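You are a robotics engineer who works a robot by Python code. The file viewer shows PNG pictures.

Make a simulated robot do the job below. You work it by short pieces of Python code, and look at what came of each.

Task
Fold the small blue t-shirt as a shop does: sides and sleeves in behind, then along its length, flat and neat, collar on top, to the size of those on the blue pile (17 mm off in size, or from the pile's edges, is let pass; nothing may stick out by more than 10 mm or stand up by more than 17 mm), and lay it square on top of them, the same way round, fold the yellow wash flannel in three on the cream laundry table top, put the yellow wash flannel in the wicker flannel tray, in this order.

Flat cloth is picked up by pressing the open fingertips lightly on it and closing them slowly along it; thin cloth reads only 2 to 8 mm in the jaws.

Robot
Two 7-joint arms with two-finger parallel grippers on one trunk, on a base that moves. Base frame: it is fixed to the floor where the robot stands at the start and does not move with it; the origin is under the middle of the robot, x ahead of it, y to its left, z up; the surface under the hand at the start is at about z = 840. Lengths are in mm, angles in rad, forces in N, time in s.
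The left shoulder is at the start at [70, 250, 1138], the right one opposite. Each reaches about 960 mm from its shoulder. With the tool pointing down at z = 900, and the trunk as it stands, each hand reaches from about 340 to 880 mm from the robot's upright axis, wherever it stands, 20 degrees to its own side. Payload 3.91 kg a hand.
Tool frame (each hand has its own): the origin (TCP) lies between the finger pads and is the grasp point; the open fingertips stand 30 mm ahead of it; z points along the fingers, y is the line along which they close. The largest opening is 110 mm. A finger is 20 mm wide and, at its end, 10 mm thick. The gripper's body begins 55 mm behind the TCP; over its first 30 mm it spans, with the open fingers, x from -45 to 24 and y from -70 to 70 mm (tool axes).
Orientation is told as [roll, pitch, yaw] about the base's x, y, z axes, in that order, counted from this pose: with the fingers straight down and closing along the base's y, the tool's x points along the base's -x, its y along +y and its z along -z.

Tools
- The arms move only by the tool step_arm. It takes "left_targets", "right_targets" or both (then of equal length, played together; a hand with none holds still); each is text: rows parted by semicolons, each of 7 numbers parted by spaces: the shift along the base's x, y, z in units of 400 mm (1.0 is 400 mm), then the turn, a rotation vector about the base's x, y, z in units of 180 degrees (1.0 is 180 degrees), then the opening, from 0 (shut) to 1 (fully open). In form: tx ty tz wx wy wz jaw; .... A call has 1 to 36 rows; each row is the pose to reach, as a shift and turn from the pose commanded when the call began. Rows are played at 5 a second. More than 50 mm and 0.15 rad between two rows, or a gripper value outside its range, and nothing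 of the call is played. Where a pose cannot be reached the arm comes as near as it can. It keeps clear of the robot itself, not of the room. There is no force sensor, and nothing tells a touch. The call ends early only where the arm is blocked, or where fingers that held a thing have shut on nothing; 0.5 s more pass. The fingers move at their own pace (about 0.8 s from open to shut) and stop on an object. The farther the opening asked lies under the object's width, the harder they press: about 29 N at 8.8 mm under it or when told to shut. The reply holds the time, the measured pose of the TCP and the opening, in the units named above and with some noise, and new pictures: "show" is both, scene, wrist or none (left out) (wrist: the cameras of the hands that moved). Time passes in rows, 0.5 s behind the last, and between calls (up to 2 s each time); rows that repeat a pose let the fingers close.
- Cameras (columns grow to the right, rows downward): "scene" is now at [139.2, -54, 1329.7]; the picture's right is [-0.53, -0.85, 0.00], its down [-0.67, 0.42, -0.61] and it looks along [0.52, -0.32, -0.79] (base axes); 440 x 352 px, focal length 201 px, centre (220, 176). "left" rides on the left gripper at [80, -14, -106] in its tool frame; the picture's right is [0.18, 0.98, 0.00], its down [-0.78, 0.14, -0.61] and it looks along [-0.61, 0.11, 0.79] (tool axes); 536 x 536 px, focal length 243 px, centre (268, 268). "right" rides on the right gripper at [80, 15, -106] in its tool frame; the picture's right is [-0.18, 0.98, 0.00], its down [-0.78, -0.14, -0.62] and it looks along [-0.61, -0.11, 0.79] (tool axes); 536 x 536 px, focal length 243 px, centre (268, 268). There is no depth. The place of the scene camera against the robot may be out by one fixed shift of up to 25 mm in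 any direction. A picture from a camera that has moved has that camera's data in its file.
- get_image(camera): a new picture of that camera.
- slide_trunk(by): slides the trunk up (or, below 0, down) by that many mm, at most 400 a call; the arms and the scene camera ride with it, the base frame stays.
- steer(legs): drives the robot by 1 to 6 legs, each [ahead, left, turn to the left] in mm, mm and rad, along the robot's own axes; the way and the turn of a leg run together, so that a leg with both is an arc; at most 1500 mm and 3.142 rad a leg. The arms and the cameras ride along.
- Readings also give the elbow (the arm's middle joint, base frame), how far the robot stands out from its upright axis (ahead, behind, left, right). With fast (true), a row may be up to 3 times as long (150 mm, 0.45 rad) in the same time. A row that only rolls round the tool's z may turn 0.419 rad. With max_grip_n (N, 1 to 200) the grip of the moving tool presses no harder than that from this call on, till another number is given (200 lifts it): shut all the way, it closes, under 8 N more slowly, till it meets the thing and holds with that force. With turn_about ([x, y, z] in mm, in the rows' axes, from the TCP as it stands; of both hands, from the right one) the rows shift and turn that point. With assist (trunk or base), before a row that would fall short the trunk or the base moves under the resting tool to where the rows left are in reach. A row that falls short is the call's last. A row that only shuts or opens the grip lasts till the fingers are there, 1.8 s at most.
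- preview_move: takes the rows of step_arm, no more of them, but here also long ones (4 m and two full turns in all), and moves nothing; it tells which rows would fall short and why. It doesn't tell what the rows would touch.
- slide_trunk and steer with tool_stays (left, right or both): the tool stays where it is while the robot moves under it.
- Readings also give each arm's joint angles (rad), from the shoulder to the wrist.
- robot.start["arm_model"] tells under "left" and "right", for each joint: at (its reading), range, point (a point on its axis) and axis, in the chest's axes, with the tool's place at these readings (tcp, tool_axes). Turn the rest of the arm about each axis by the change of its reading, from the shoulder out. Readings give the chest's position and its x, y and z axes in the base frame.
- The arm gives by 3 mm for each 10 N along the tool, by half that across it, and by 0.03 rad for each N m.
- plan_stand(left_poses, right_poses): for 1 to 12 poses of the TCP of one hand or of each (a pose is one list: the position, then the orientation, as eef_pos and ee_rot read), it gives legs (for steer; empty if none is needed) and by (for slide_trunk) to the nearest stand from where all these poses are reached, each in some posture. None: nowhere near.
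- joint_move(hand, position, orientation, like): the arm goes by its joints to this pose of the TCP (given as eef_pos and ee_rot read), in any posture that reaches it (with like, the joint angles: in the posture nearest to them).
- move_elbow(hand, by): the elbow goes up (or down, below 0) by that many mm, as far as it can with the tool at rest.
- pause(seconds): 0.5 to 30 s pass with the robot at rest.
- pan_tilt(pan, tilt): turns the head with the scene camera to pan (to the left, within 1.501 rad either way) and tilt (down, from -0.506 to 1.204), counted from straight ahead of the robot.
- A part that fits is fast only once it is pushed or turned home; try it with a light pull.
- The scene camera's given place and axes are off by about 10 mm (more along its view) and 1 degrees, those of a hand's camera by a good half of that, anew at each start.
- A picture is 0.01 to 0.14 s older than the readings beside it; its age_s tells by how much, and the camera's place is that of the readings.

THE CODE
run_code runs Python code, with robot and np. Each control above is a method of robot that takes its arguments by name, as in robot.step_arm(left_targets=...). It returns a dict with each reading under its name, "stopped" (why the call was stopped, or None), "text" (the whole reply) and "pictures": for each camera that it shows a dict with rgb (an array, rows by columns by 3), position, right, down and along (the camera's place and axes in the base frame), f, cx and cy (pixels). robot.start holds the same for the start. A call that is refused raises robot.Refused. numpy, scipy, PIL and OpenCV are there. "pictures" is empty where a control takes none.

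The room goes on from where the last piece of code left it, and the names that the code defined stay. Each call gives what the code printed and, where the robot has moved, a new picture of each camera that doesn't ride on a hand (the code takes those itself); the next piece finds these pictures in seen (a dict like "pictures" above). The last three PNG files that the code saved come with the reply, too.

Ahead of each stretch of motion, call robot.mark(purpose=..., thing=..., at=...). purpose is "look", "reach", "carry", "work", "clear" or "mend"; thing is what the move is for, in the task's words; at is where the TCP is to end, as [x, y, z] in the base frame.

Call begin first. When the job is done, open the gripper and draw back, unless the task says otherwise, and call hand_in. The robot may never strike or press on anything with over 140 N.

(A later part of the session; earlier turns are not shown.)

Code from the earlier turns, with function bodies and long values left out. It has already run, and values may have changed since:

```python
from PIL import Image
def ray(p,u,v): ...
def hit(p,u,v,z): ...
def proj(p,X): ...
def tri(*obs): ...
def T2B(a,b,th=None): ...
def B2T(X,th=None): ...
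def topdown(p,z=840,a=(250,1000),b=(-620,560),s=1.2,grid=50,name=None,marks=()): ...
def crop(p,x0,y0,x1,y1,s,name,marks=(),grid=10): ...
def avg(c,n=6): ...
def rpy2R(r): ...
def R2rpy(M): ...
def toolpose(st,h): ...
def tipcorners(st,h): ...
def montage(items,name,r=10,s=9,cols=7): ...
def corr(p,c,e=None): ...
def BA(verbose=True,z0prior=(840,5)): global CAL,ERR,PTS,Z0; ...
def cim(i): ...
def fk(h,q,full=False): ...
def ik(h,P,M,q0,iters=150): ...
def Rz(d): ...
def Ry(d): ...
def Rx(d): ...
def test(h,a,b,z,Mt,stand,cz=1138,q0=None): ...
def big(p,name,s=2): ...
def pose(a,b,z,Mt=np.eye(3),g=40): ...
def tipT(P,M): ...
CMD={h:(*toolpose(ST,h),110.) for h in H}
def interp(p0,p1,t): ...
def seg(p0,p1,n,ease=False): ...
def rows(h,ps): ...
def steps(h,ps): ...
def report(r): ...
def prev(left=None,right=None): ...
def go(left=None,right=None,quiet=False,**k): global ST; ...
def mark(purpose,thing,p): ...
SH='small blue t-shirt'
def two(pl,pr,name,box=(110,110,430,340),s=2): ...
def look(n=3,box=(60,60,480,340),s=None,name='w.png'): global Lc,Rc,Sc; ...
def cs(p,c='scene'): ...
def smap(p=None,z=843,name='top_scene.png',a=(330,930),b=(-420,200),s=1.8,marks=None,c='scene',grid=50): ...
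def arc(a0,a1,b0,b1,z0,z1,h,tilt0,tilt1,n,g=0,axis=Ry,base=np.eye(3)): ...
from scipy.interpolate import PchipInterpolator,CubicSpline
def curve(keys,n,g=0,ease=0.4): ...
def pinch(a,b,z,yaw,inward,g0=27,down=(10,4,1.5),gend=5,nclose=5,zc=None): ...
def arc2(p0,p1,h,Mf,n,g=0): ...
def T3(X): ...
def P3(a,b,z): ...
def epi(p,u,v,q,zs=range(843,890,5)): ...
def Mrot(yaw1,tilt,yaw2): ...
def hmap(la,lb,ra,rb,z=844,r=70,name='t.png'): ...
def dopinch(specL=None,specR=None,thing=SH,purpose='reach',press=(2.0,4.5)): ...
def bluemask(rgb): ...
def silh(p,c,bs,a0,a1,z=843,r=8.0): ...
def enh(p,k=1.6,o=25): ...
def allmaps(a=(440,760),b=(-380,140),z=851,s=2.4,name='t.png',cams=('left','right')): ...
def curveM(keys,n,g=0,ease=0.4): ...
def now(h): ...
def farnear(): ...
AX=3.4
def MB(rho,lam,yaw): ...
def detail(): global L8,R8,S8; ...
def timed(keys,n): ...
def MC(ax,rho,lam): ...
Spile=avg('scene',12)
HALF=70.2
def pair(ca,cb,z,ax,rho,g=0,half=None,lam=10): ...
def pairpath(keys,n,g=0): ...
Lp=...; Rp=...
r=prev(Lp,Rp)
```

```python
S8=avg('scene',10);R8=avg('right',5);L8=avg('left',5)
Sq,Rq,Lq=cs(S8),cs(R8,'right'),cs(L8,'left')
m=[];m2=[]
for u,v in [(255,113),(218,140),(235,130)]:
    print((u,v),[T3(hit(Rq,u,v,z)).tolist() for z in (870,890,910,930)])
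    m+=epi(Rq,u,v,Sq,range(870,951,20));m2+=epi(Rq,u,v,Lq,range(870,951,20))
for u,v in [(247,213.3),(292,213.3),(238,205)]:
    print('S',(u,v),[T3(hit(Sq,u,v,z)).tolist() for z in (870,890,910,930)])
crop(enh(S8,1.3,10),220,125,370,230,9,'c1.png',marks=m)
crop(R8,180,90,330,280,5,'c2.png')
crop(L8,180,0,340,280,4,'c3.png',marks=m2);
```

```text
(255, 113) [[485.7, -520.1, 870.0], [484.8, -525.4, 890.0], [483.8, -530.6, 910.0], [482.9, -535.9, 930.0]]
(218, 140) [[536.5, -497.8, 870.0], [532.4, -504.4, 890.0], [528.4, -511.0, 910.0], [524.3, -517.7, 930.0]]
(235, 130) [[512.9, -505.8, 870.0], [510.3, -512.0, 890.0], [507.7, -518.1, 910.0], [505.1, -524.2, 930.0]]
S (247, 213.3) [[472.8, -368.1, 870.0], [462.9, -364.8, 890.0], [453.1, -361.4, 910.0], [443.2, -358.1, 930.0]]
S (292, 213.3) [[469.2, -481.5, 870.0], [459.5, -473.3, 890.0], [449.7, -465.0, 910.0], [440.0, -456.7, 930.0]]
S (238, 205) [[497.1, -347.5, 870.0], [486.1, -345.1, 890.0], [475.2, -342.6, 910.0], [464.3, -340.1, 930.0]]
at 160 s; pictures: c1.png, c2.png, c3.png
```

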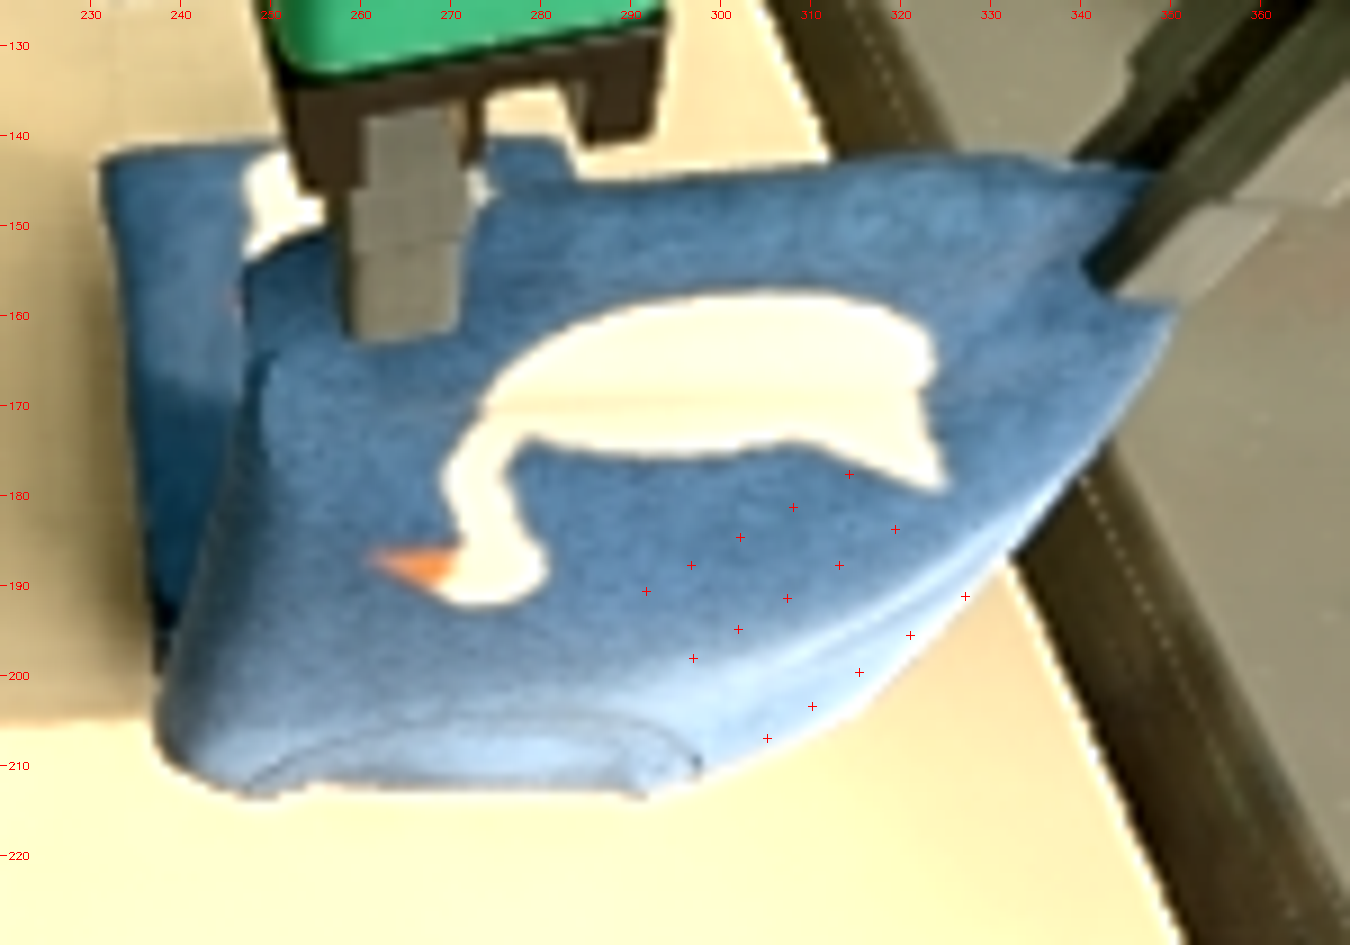

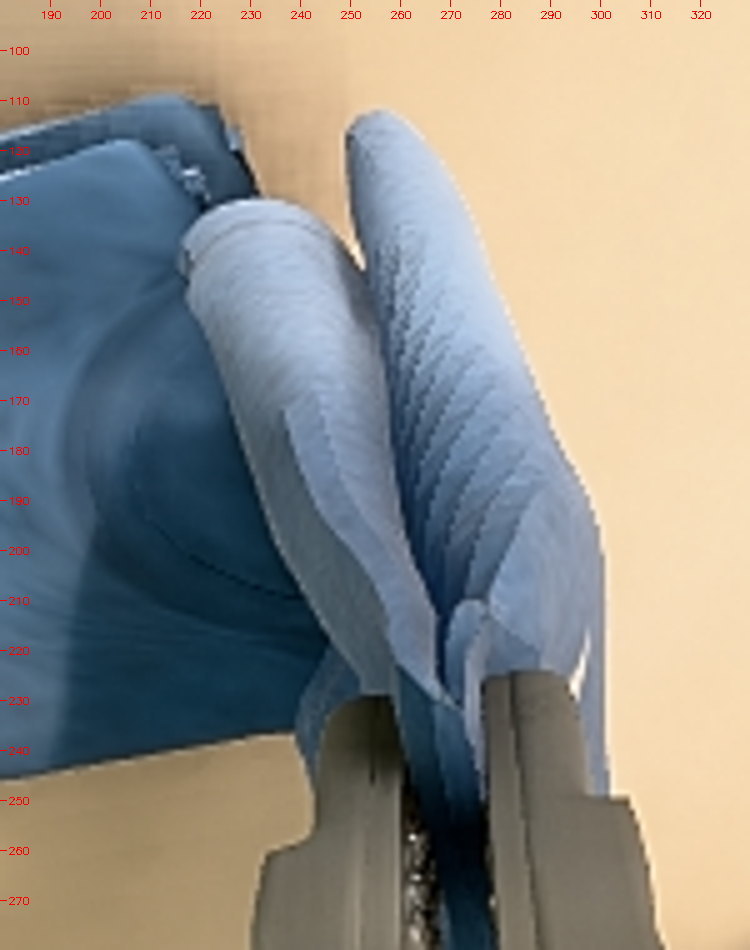

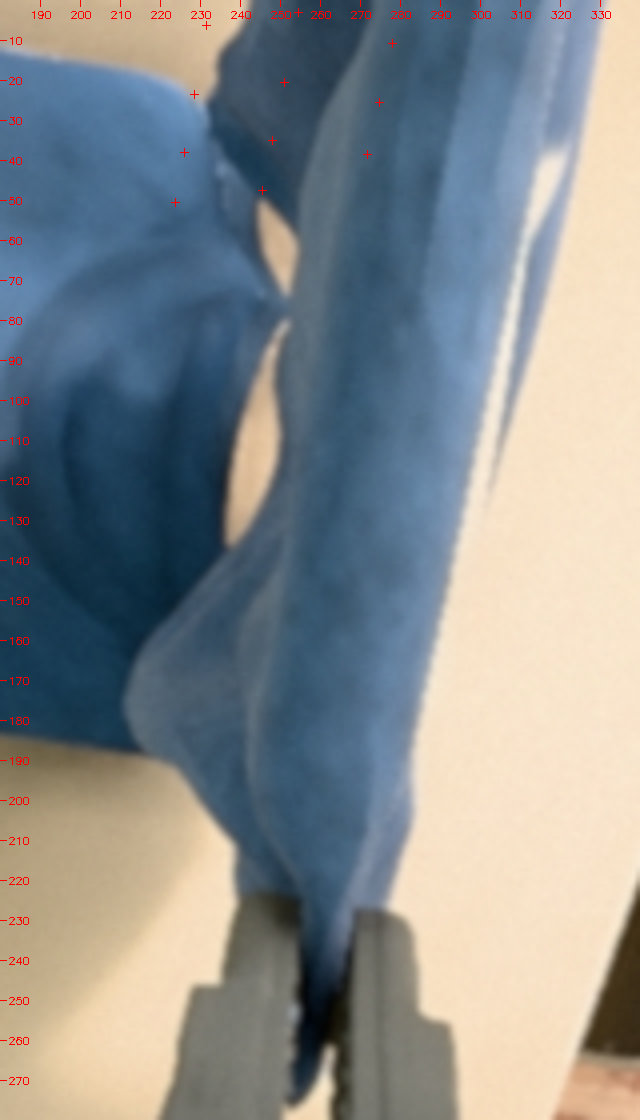

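```python
Lp,Rp=pairpath([(0,474,-440,1082,-87.7,0),(2,456,-442,1066,-87.7,0),(4,452,-443,1047,-87.7,0),(6,478,-442,1042,-87.7,-1),(9,530,-440,1038,-87.7,-5),(12,574,-438,1018,-87.7,-11),(16,622,-435,976,-87.7,-19),(20,664,-433,932,-87.7,-26),(23,684,-432,909,-87.7,-30)],23)
r=prev(Lp,Rp)
pileM=[(509.8,-390.6),(536.6,-350.8),(720.2,-344.2),(725.8,-512.7),(540.9,-527.9),(512,-490)]
def pmap(z=890,name='t.png'):
    global S8
    S8=avg('scene',10)
    a=topdown(cs(S8),z=z,a=(470,780),b=(-570,-310),s=2.7,grid=20,marks=pileM)
    b=topdown(cs(Spile),z=872,a=(470,780),b=(-570,-310),s=2.7,grid=20,marks=pileM)
    Image.fromarray(np.hstack([a,b])).save(name)
if 'every row' in r['text']:
    mark('carry',SH,Lp[-1])
    go(Lp,Rp)
    look(3,box=(0,0,536,360));pmap();big(Rc,'right.png');big(Lc,'left.png')
```

```text
left 23 [19.007  0.036]
right 23 [19.007  0.036]
every row is in reach
left tip [ 678.7 -360.8  909.9] cmd [ 680.1 -361.9  909. ] roterr [0.  0.3 0.2] gap 6.8 q [ 1.48  0.01 -1.51  0.98 -1.14  1.7  -0.5 ]
right tip [ 686.  -500.1  911.1] cmd [ 687.9 -502.1  910.5] roterr [ 0.2 -0.2 -0.2] gap 7.0 q [ 1.8   0.61 -2.07  1.31 -0.85  1.61  2.15]
t 165.5 stopped None chest [-34.6, -285.2, 1137.1]
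at 166 s; pictures: scene, t.png, right.png, left.png
```

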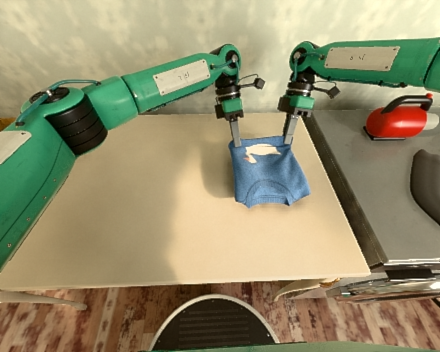

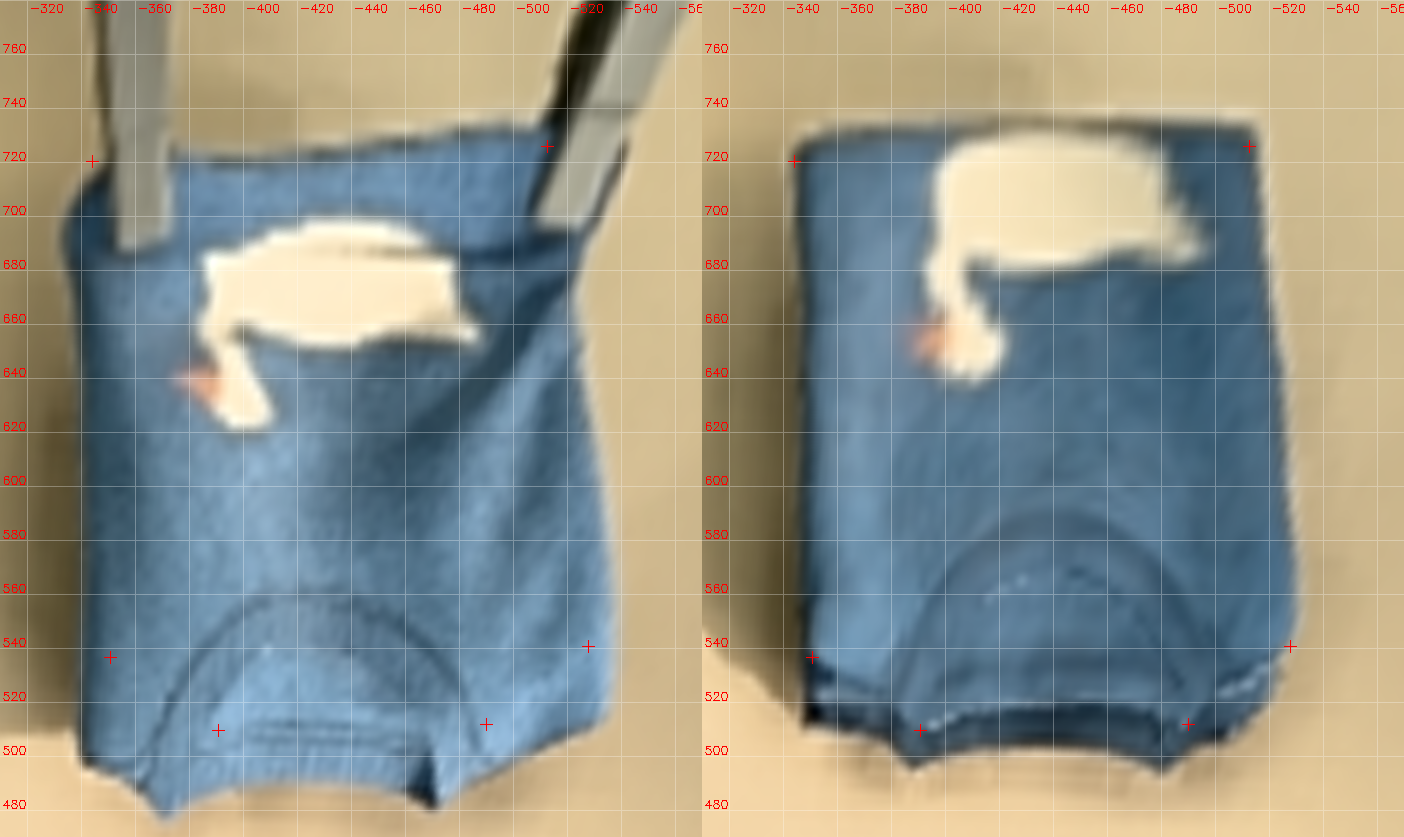

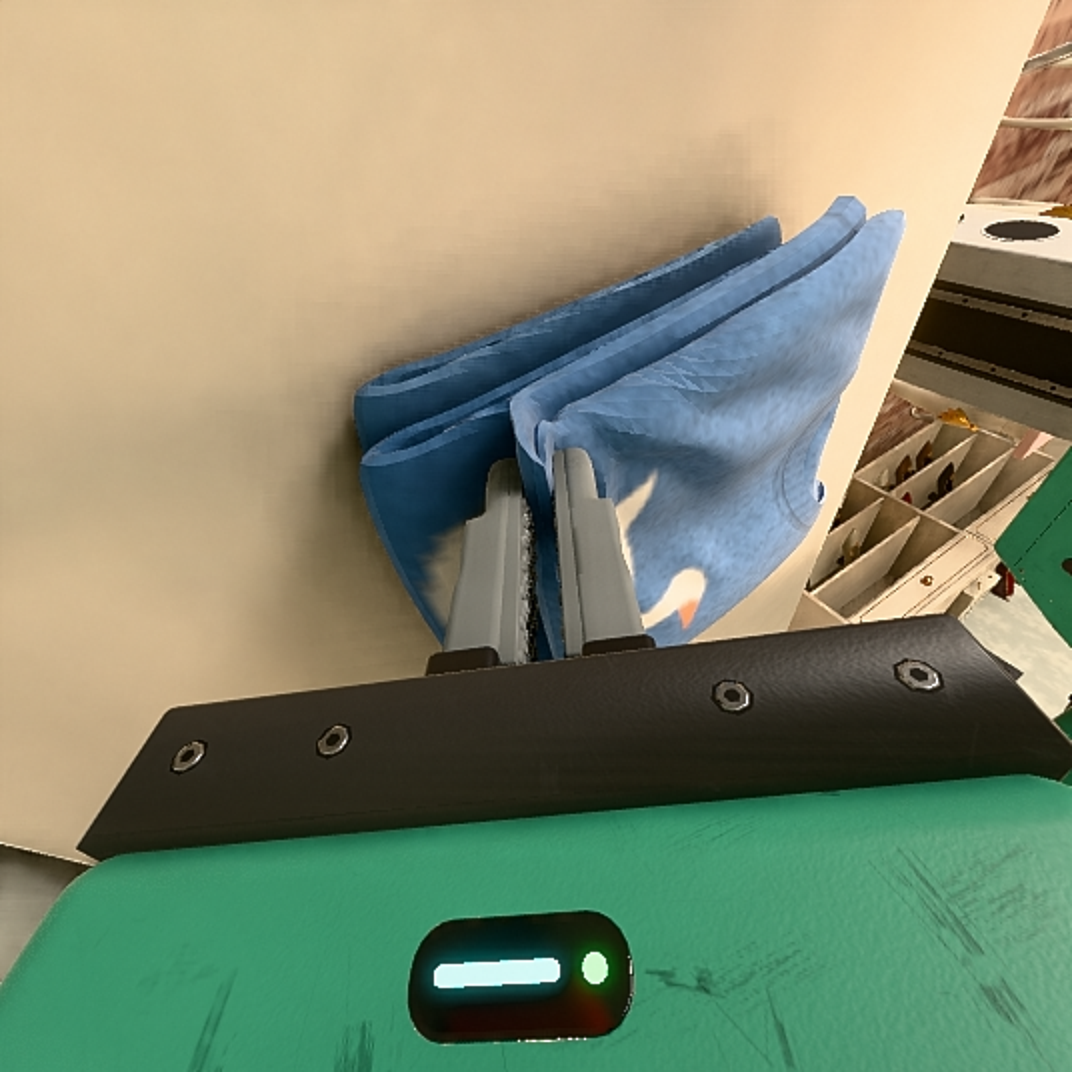

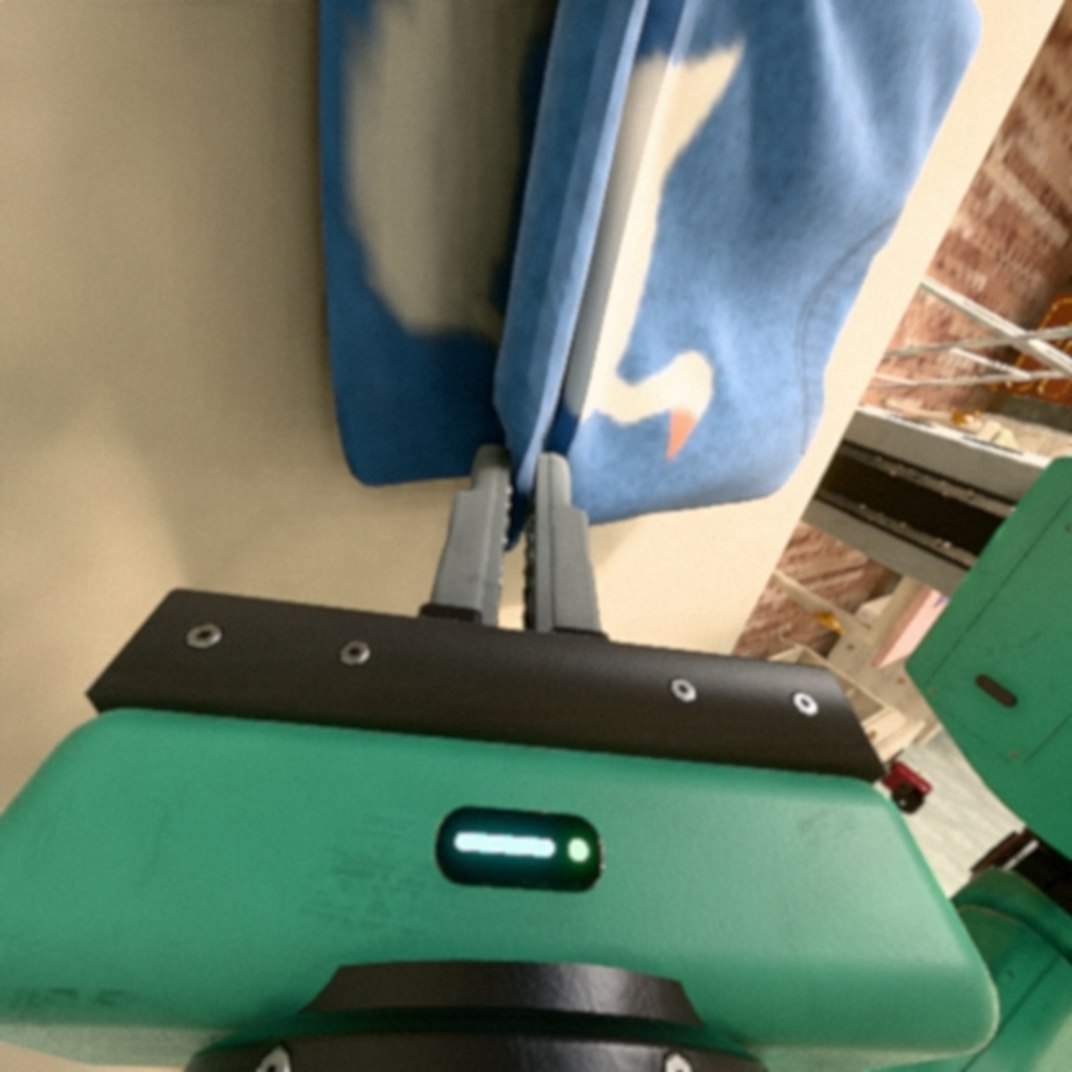

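```python
import inspect
print(CMD)
pmap()
```

```text
{'left': (array([ 482.27207048, -613.7941418 ,  934.58605596]), array([[-0.29500819, -0.80068035, -0.52142223],
       [-0.94358619,  0.33001663,  0.0270948 ],
       [ 0.15038373,  0.5       , -0.85286853]]), 0.0), 'right': (array([ 426.84496767, -754.05751238,  936.08605596]), array([[-0.45555393, -0.80068035, -0.38907787],
       [-0.87741401,  0.33001663,  0.34818626],
       [-0.15038373,  0.5       , -0.85286853]]), 0.0)}
at 166 s; pictures: t.png
```

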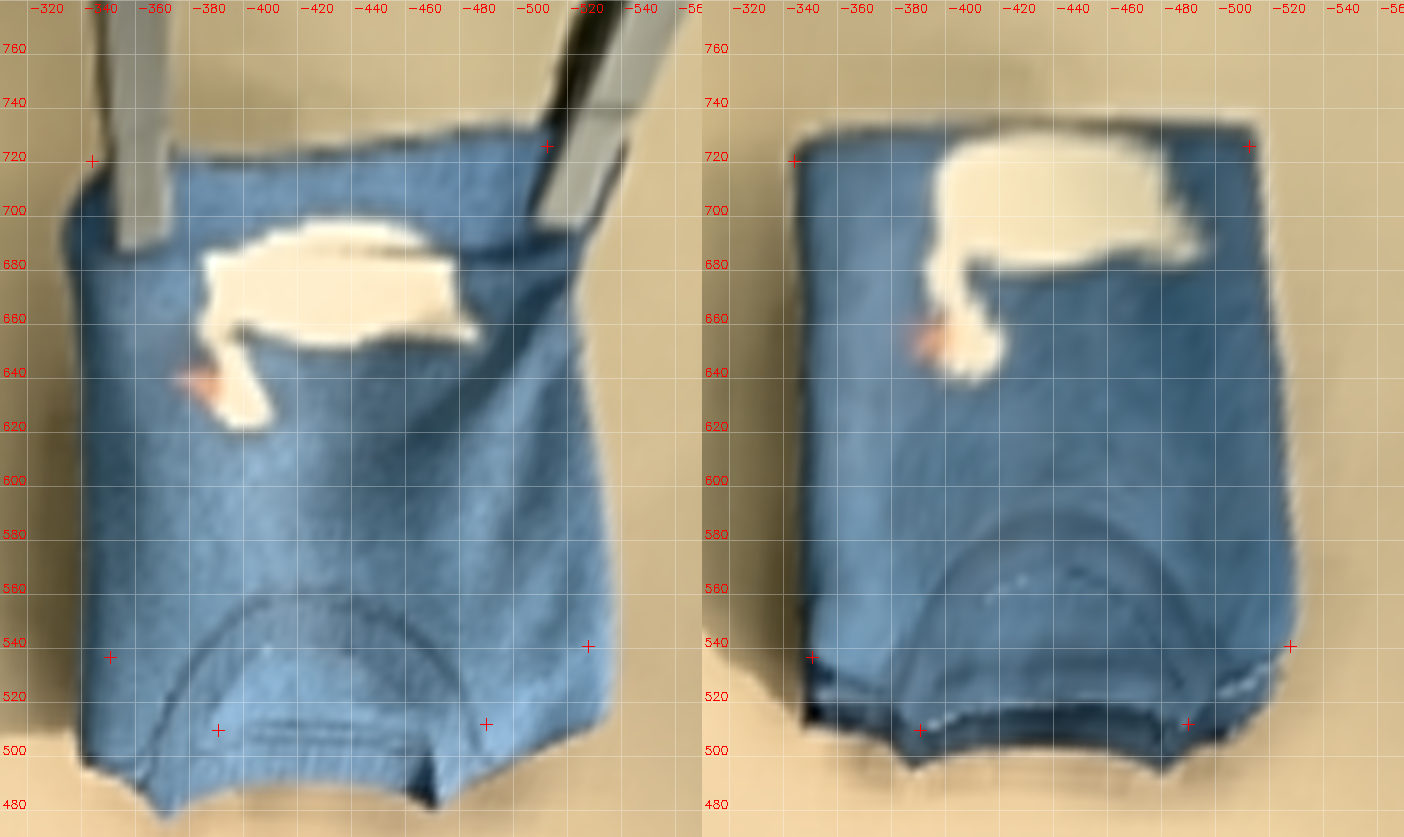

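```python
look(4)
Image.fromarray(np.hstack([Lc['rgb'],Rc['rgb']])).resize((1608,804),Image.LANCZOS).save('w.png')
Image.fromarray(Sc['rgb']).resize((1320,1056),Image.LANCZOS).save('s.png')
print(T3(cs(Sc)['position']),T3(Lc['position']),T3(Rc['position']))
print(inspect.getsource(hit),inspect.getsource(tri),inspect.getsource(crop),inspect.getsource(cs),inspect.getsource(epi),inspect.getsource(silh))
```

```text
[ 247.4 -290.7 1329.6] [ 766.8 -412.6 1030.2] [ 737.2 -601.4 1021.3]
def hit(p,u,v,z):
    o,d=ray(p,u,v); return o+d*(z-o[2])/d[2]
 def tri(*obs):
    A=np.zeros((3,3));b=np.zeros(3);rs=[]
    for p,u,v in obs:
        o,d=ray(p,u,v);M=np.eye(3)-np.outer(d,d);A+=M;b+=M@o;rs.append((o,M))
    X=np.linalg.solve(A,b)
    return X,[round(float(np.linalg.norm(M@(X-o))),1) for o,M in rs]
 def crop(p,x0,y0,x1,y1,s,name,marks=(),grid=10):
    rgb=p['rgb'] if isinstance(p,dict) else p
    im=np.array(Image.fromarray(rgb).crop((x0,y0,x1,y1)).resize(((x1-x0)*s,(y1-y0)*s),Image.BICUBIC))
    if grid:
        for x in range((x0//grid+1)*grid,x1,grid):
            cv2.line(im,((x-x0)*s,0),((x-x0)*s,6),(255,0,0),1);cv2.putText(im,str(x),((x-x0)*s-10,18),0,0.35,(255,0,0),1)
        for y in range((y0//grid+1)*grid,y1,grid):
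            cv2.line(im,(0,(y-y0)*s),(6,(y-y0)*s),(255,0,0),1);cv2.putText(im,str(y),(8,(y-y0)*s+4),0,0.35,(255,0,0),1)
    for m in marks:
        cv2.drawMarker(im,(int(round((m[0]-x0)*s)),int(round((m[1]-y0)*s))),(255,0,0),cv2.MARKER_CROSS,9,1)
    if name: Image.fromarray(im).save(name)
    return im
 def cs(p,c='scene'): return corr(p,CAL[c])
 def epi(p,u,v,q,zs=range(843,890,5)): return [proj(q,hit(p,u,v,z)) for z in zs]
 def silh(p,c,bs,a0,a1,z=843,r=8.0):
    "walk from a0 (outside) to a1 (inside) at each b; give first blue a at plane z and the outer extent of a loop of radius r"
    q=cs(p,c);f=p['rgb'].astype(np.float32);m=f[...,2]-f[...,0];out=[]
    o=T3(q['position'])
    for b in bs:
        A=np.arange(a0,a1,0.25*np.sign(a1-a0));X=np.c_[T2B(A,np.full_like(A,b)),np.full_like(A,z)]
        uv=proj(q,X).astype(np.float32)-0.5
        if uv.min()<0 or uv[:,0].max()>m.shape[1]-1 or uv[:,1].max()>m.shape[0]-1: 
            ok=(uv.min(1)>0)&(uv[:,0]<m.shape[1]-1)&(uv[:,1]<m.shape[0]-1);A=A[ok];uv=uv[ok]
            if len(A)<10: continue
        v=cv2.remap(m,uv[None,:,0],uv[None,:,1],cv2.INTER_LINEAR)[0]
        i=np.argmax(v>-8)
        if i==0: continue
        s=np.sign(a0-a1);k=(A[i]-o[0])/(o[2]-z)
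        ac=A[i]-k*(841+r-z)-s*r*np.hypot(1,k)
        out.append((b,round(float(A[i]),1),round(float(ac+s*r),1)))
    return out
at 166 s; pictures: w.png, s.png
```

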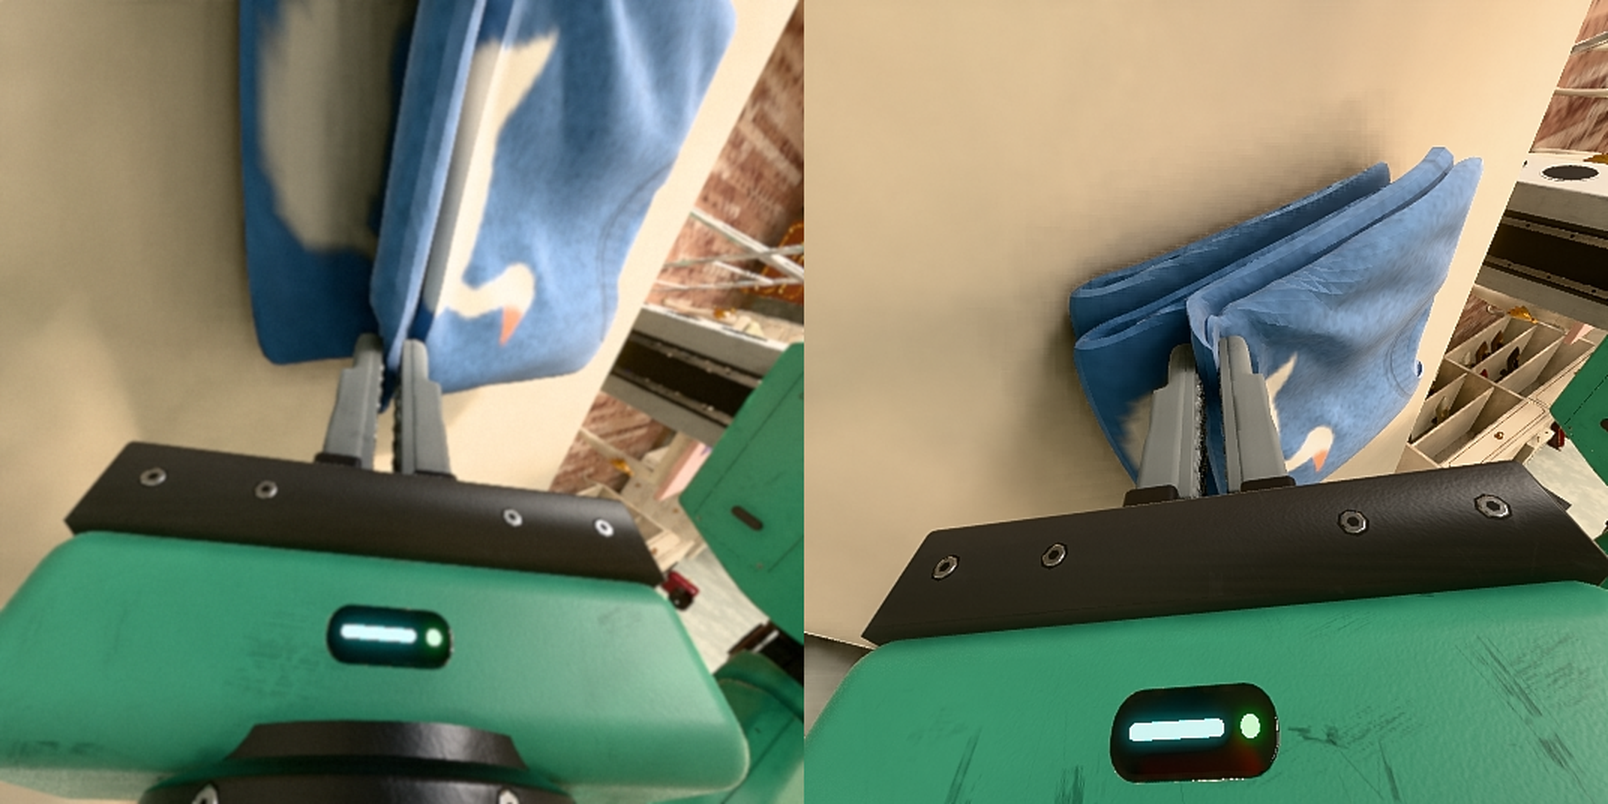

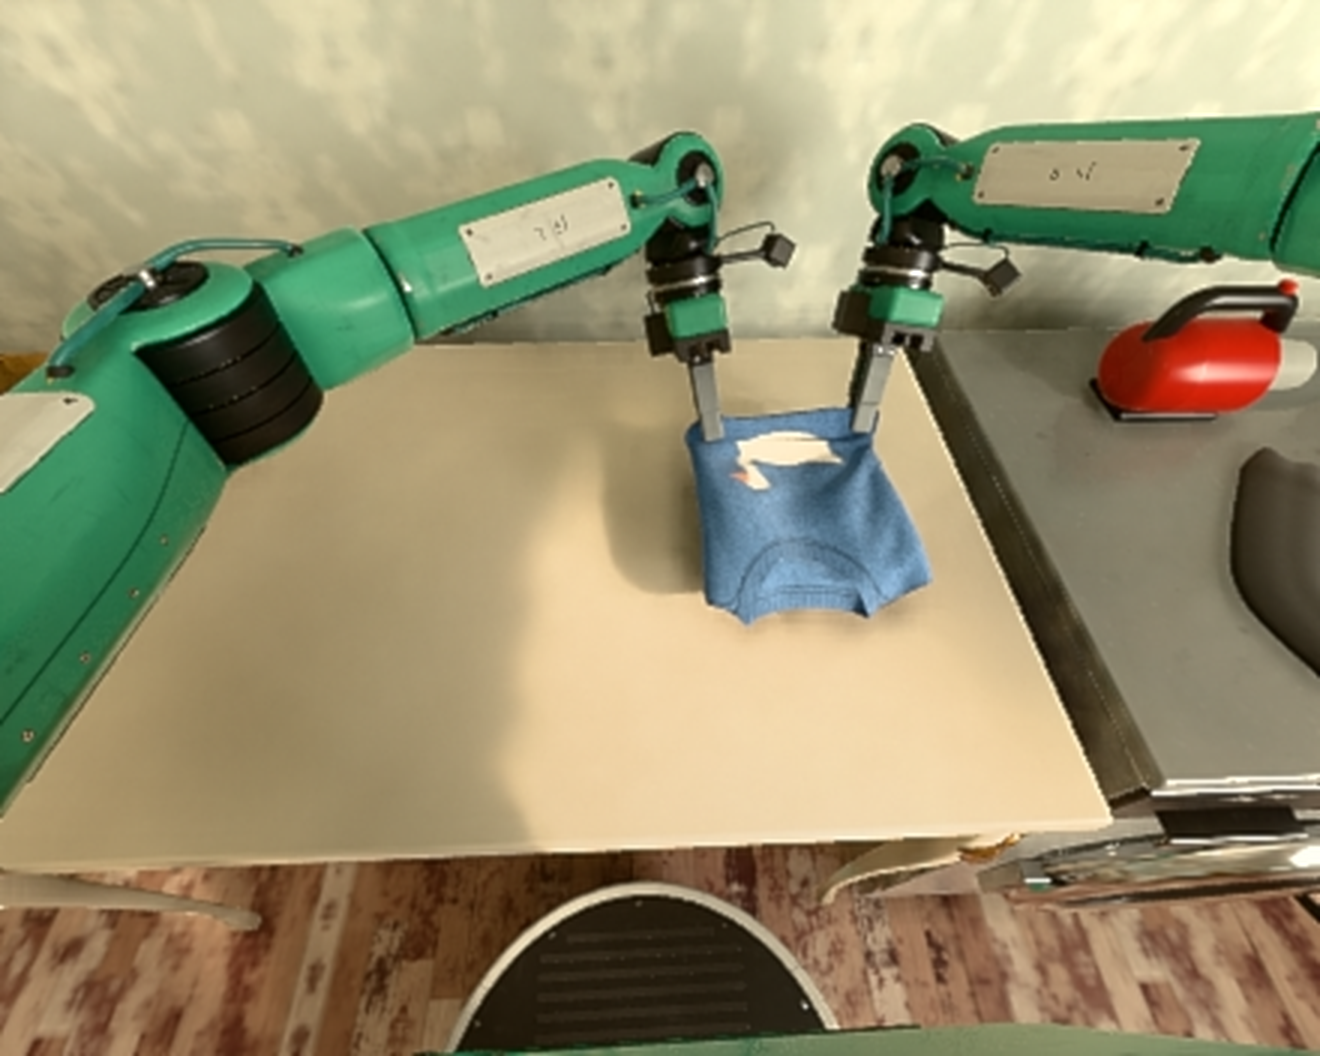

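```python
S_=cs(Sc);L_=cs(Lc,'left');R_=cs(Rc,'right')
a=crop(Rc,160,70,480,340,4,None,marks=epi(S_,310.3,193.7,R_,range(860,921,10))+epi(S_,289.3,205.7,R_,range(860,921,10)))
Image.fromarray(a).save('a.png')
a=crop(Lc,140,0,500,300,4,None,marks=epi(S_,250,207.7,L_,range(860,921,10))+epi(S_,235.3,201,L_,range(860,921,10))+epi(S_,310.3,193.7,L_,range(860,921,10)))
Image.fromarray(a).save('b.png')
crop(Sc,215,120,325,220,10,'c.png');
```

```text
at 166 s; pictures: a.png, b.png, c.png
```

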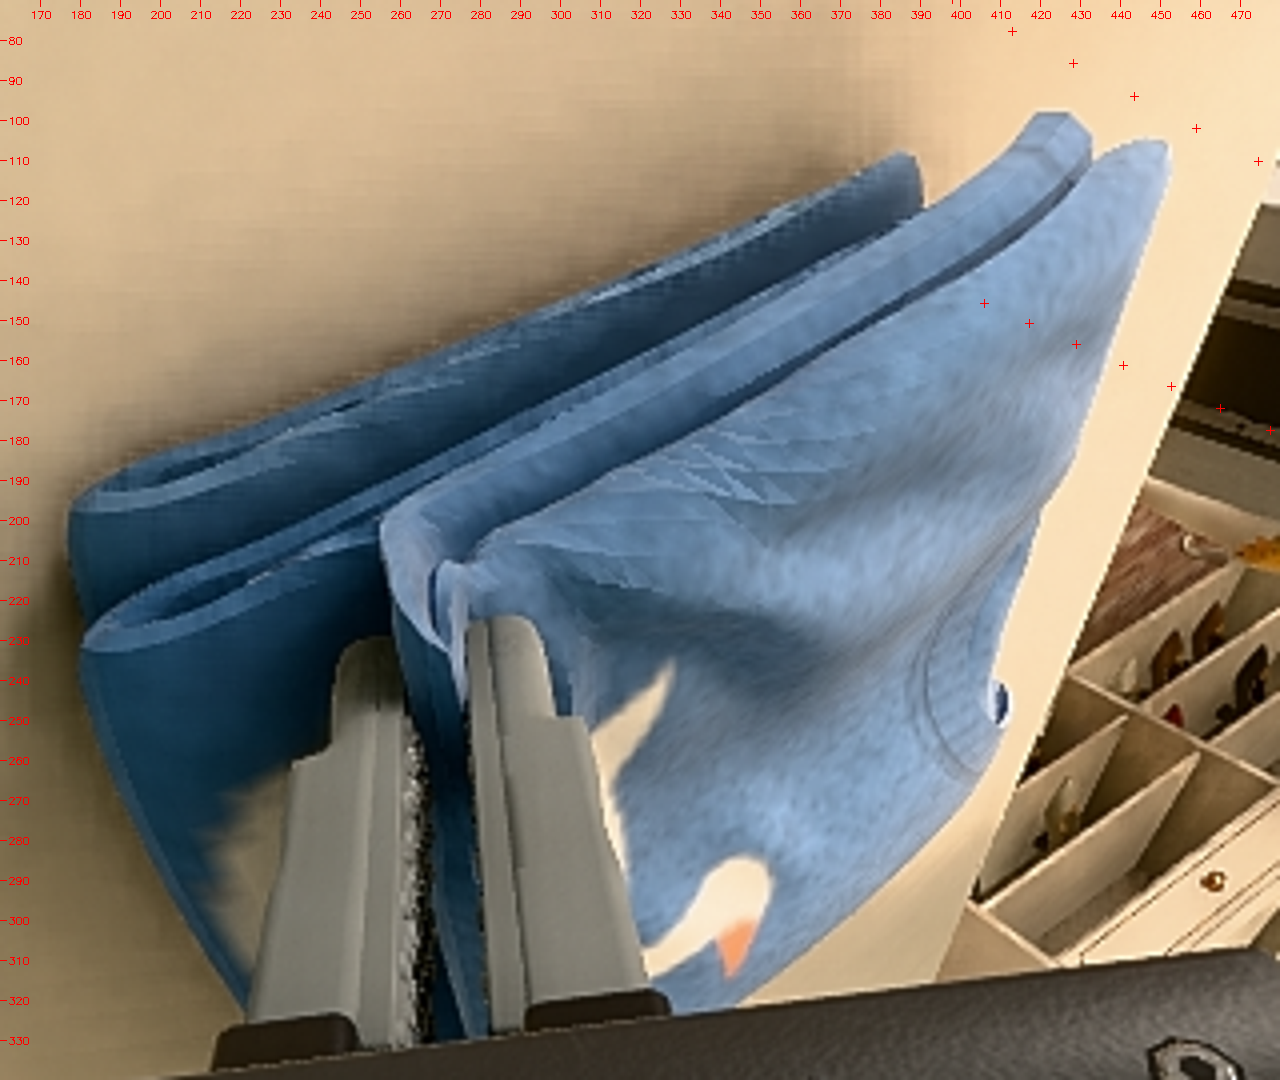

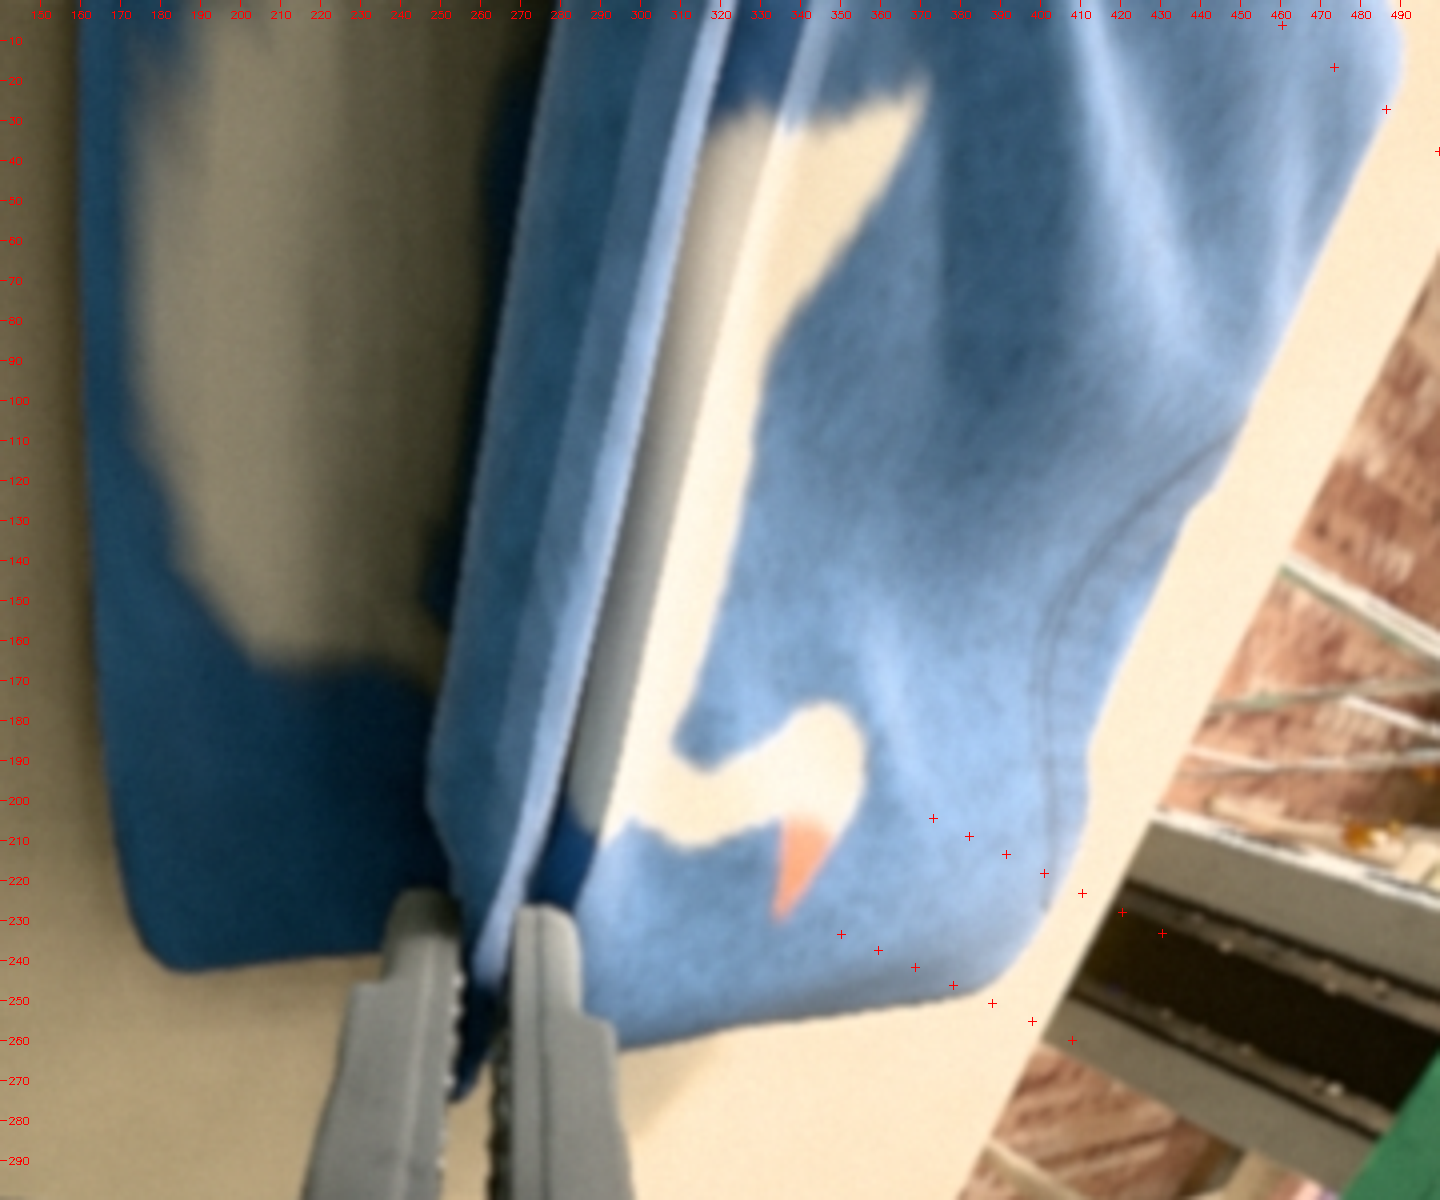

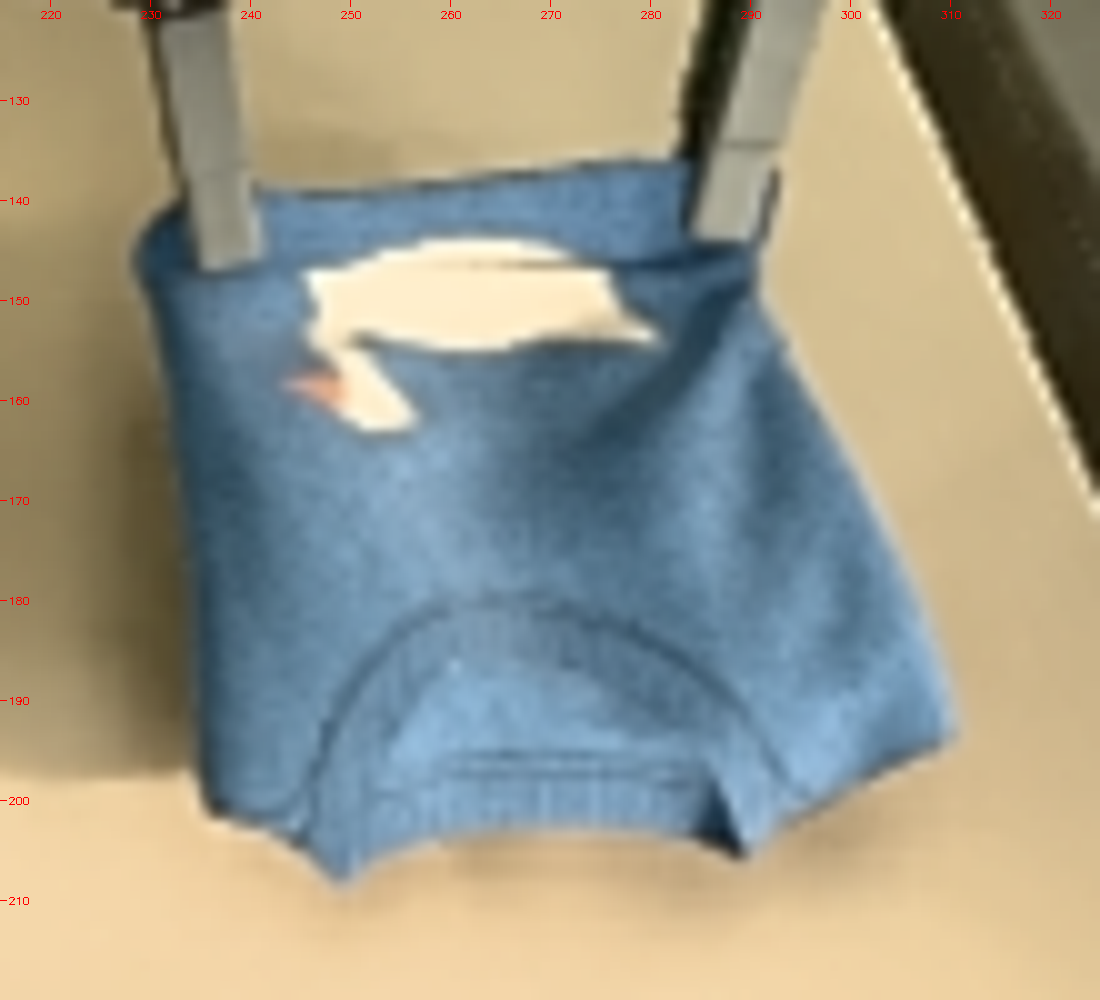

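```python
def t3(*o):
    X,e=tri(*o);return T3(X).round(1),e
print('R shoulder',t3((S_,310.7,193.5),(R_,452,106)),t3((S_,310.7,193.5),(L_,490,20)))
print('L shoulder',t3((S_,235.5,201),(L_,388,246)))
print('beak',t3((S_,243,158.3),(L_,334,231),(R_,342,315)))
print('tail',t3((S_,281.5,154),(L_,372,18),(R_,328,235)))
for z in (880,890): print('hem R',T3(hit(R_,425,98,z)).round(1))
print('pile low R near',[T3(hit(R_,387,108,z)).round(1) for z in (850,860)])
print('pile far R top',[T3(hit(R_,181,231,z)).round(1) for z in (868,878)],'low',[T3(hit(R_,177,197,z)).round(1) for z in (850,860)])
print('pile far L top',[T3(hit(L_,180,241,z)).round(1) for z in (868,878)])
print('my fold R bottom',[T3(hit(R_,256,202,z)).round(1) for z in (890,900,910)])
print(pileM)
print('neck L',[T3(hit(S_,249,208.5,z)).round(1) for z in (870,880,890)],'neck R',[T3(hit(S_,289.7,206,z)).round(1) for z in (870,880,890)])
```

```text
R shoulder (array([ 509.8, -527.9,  898.1]), [2.3, 2.3]) (array([ 508.6, -530.6,  900. ]), [1.2, 1.2])
L shoulder (array([ 493.2, -340.6,  897.8]), [2.1, 2.1])
beak (array([ 619.9, -367.7,  917.3]), [2.9, 2.3, 4.1])
tail (array([ 639.2, -481.3,  909.7]), [2.4, 2.1, 2.7])
hem R [ 519.5 -531.2  880. ]
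hem R [ 535.9 -536.1  890. ]
pile low R near [array([ 523.2, -521.4,  850. ]), array([ 536.3, -526. ,  860. ])]
pile far R top [array([ 729.4, -505.3,  868. ]), array([ 729.8, -511.5,  878. ])] low [array([ 720.9, -518.8,  850. ]), array([ 721.8, -523.5,  860. ])]
pile far L top [array([ 716.5, -340.4,  868. ]), array([ 719.3, -345. ,  878. ])]
my fold R bottom [array([ 682.5, -516. ,  890. ]), array([ 686.9, -522.5,  900. ]), array([ 691.3, -529. ,  910. ])]
[(509.8, -390.6), (536.6, -350.8), (720.2, -344.2), (725.8, -512.7), (540.9, -527.9), (512, -490)]
neck L [array([ 486.7, -374.4,  870. ]), array([ 481.5, -372.6,  880. ]), array([ 476.3, -370.7,  890. ])] neck R [array([ 490.5, -480.1,  870. ]), array([ 485.2, -476. ,  880. ]), array([ 480. , -471.9,  890. ])]
at 166 s; pictures: none, as the robot has not moved
```

```python
Lp,Rp=pairpath([(0,684,-432,909,-87.7,-30),(3,697,-433.5,908,-87.7,-30),(7,711,-435,901,-87.7,-30)],7)
r=prev(Lp,Rp)
if 'every row' in r['text']:
    mark('carry',SH,Rp[-1]);go(Lp,Rp)
    pmap(z=895);look(4)
    Image.fromarray(np.hstack([Lc['rgb'],Rc['rgb']])).resize((1608,804),Image.LANCZOS).save('w.png')
```

```text
left 7 [4.624 0.   ]
right 7 [4.624 0.   ]
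every row is in reach
left tip [ 706.1 -364.3  902.1] cmd [ 707.1 -364.9  901. ] roterr [ 0.4  0.3 -0.2] gap 6.8 q [ 1.48 -0.07 -1.52  0.78 -1.16  1.74 -0.61]
right tip [ 714.  -503.2  903.3] cmd [ 714.9 -505.1  902.5] roterr [ 0.2 -0.2 -0.2] gap 7.2 q [ 1.76  0.55 -2.06  1.18 -0.86  1.65  2.09]
t 167.3 stopped None chest [-34.7, -285.4, 1137.2]
at 167 s; pictures: scene, t.png, w.png
```

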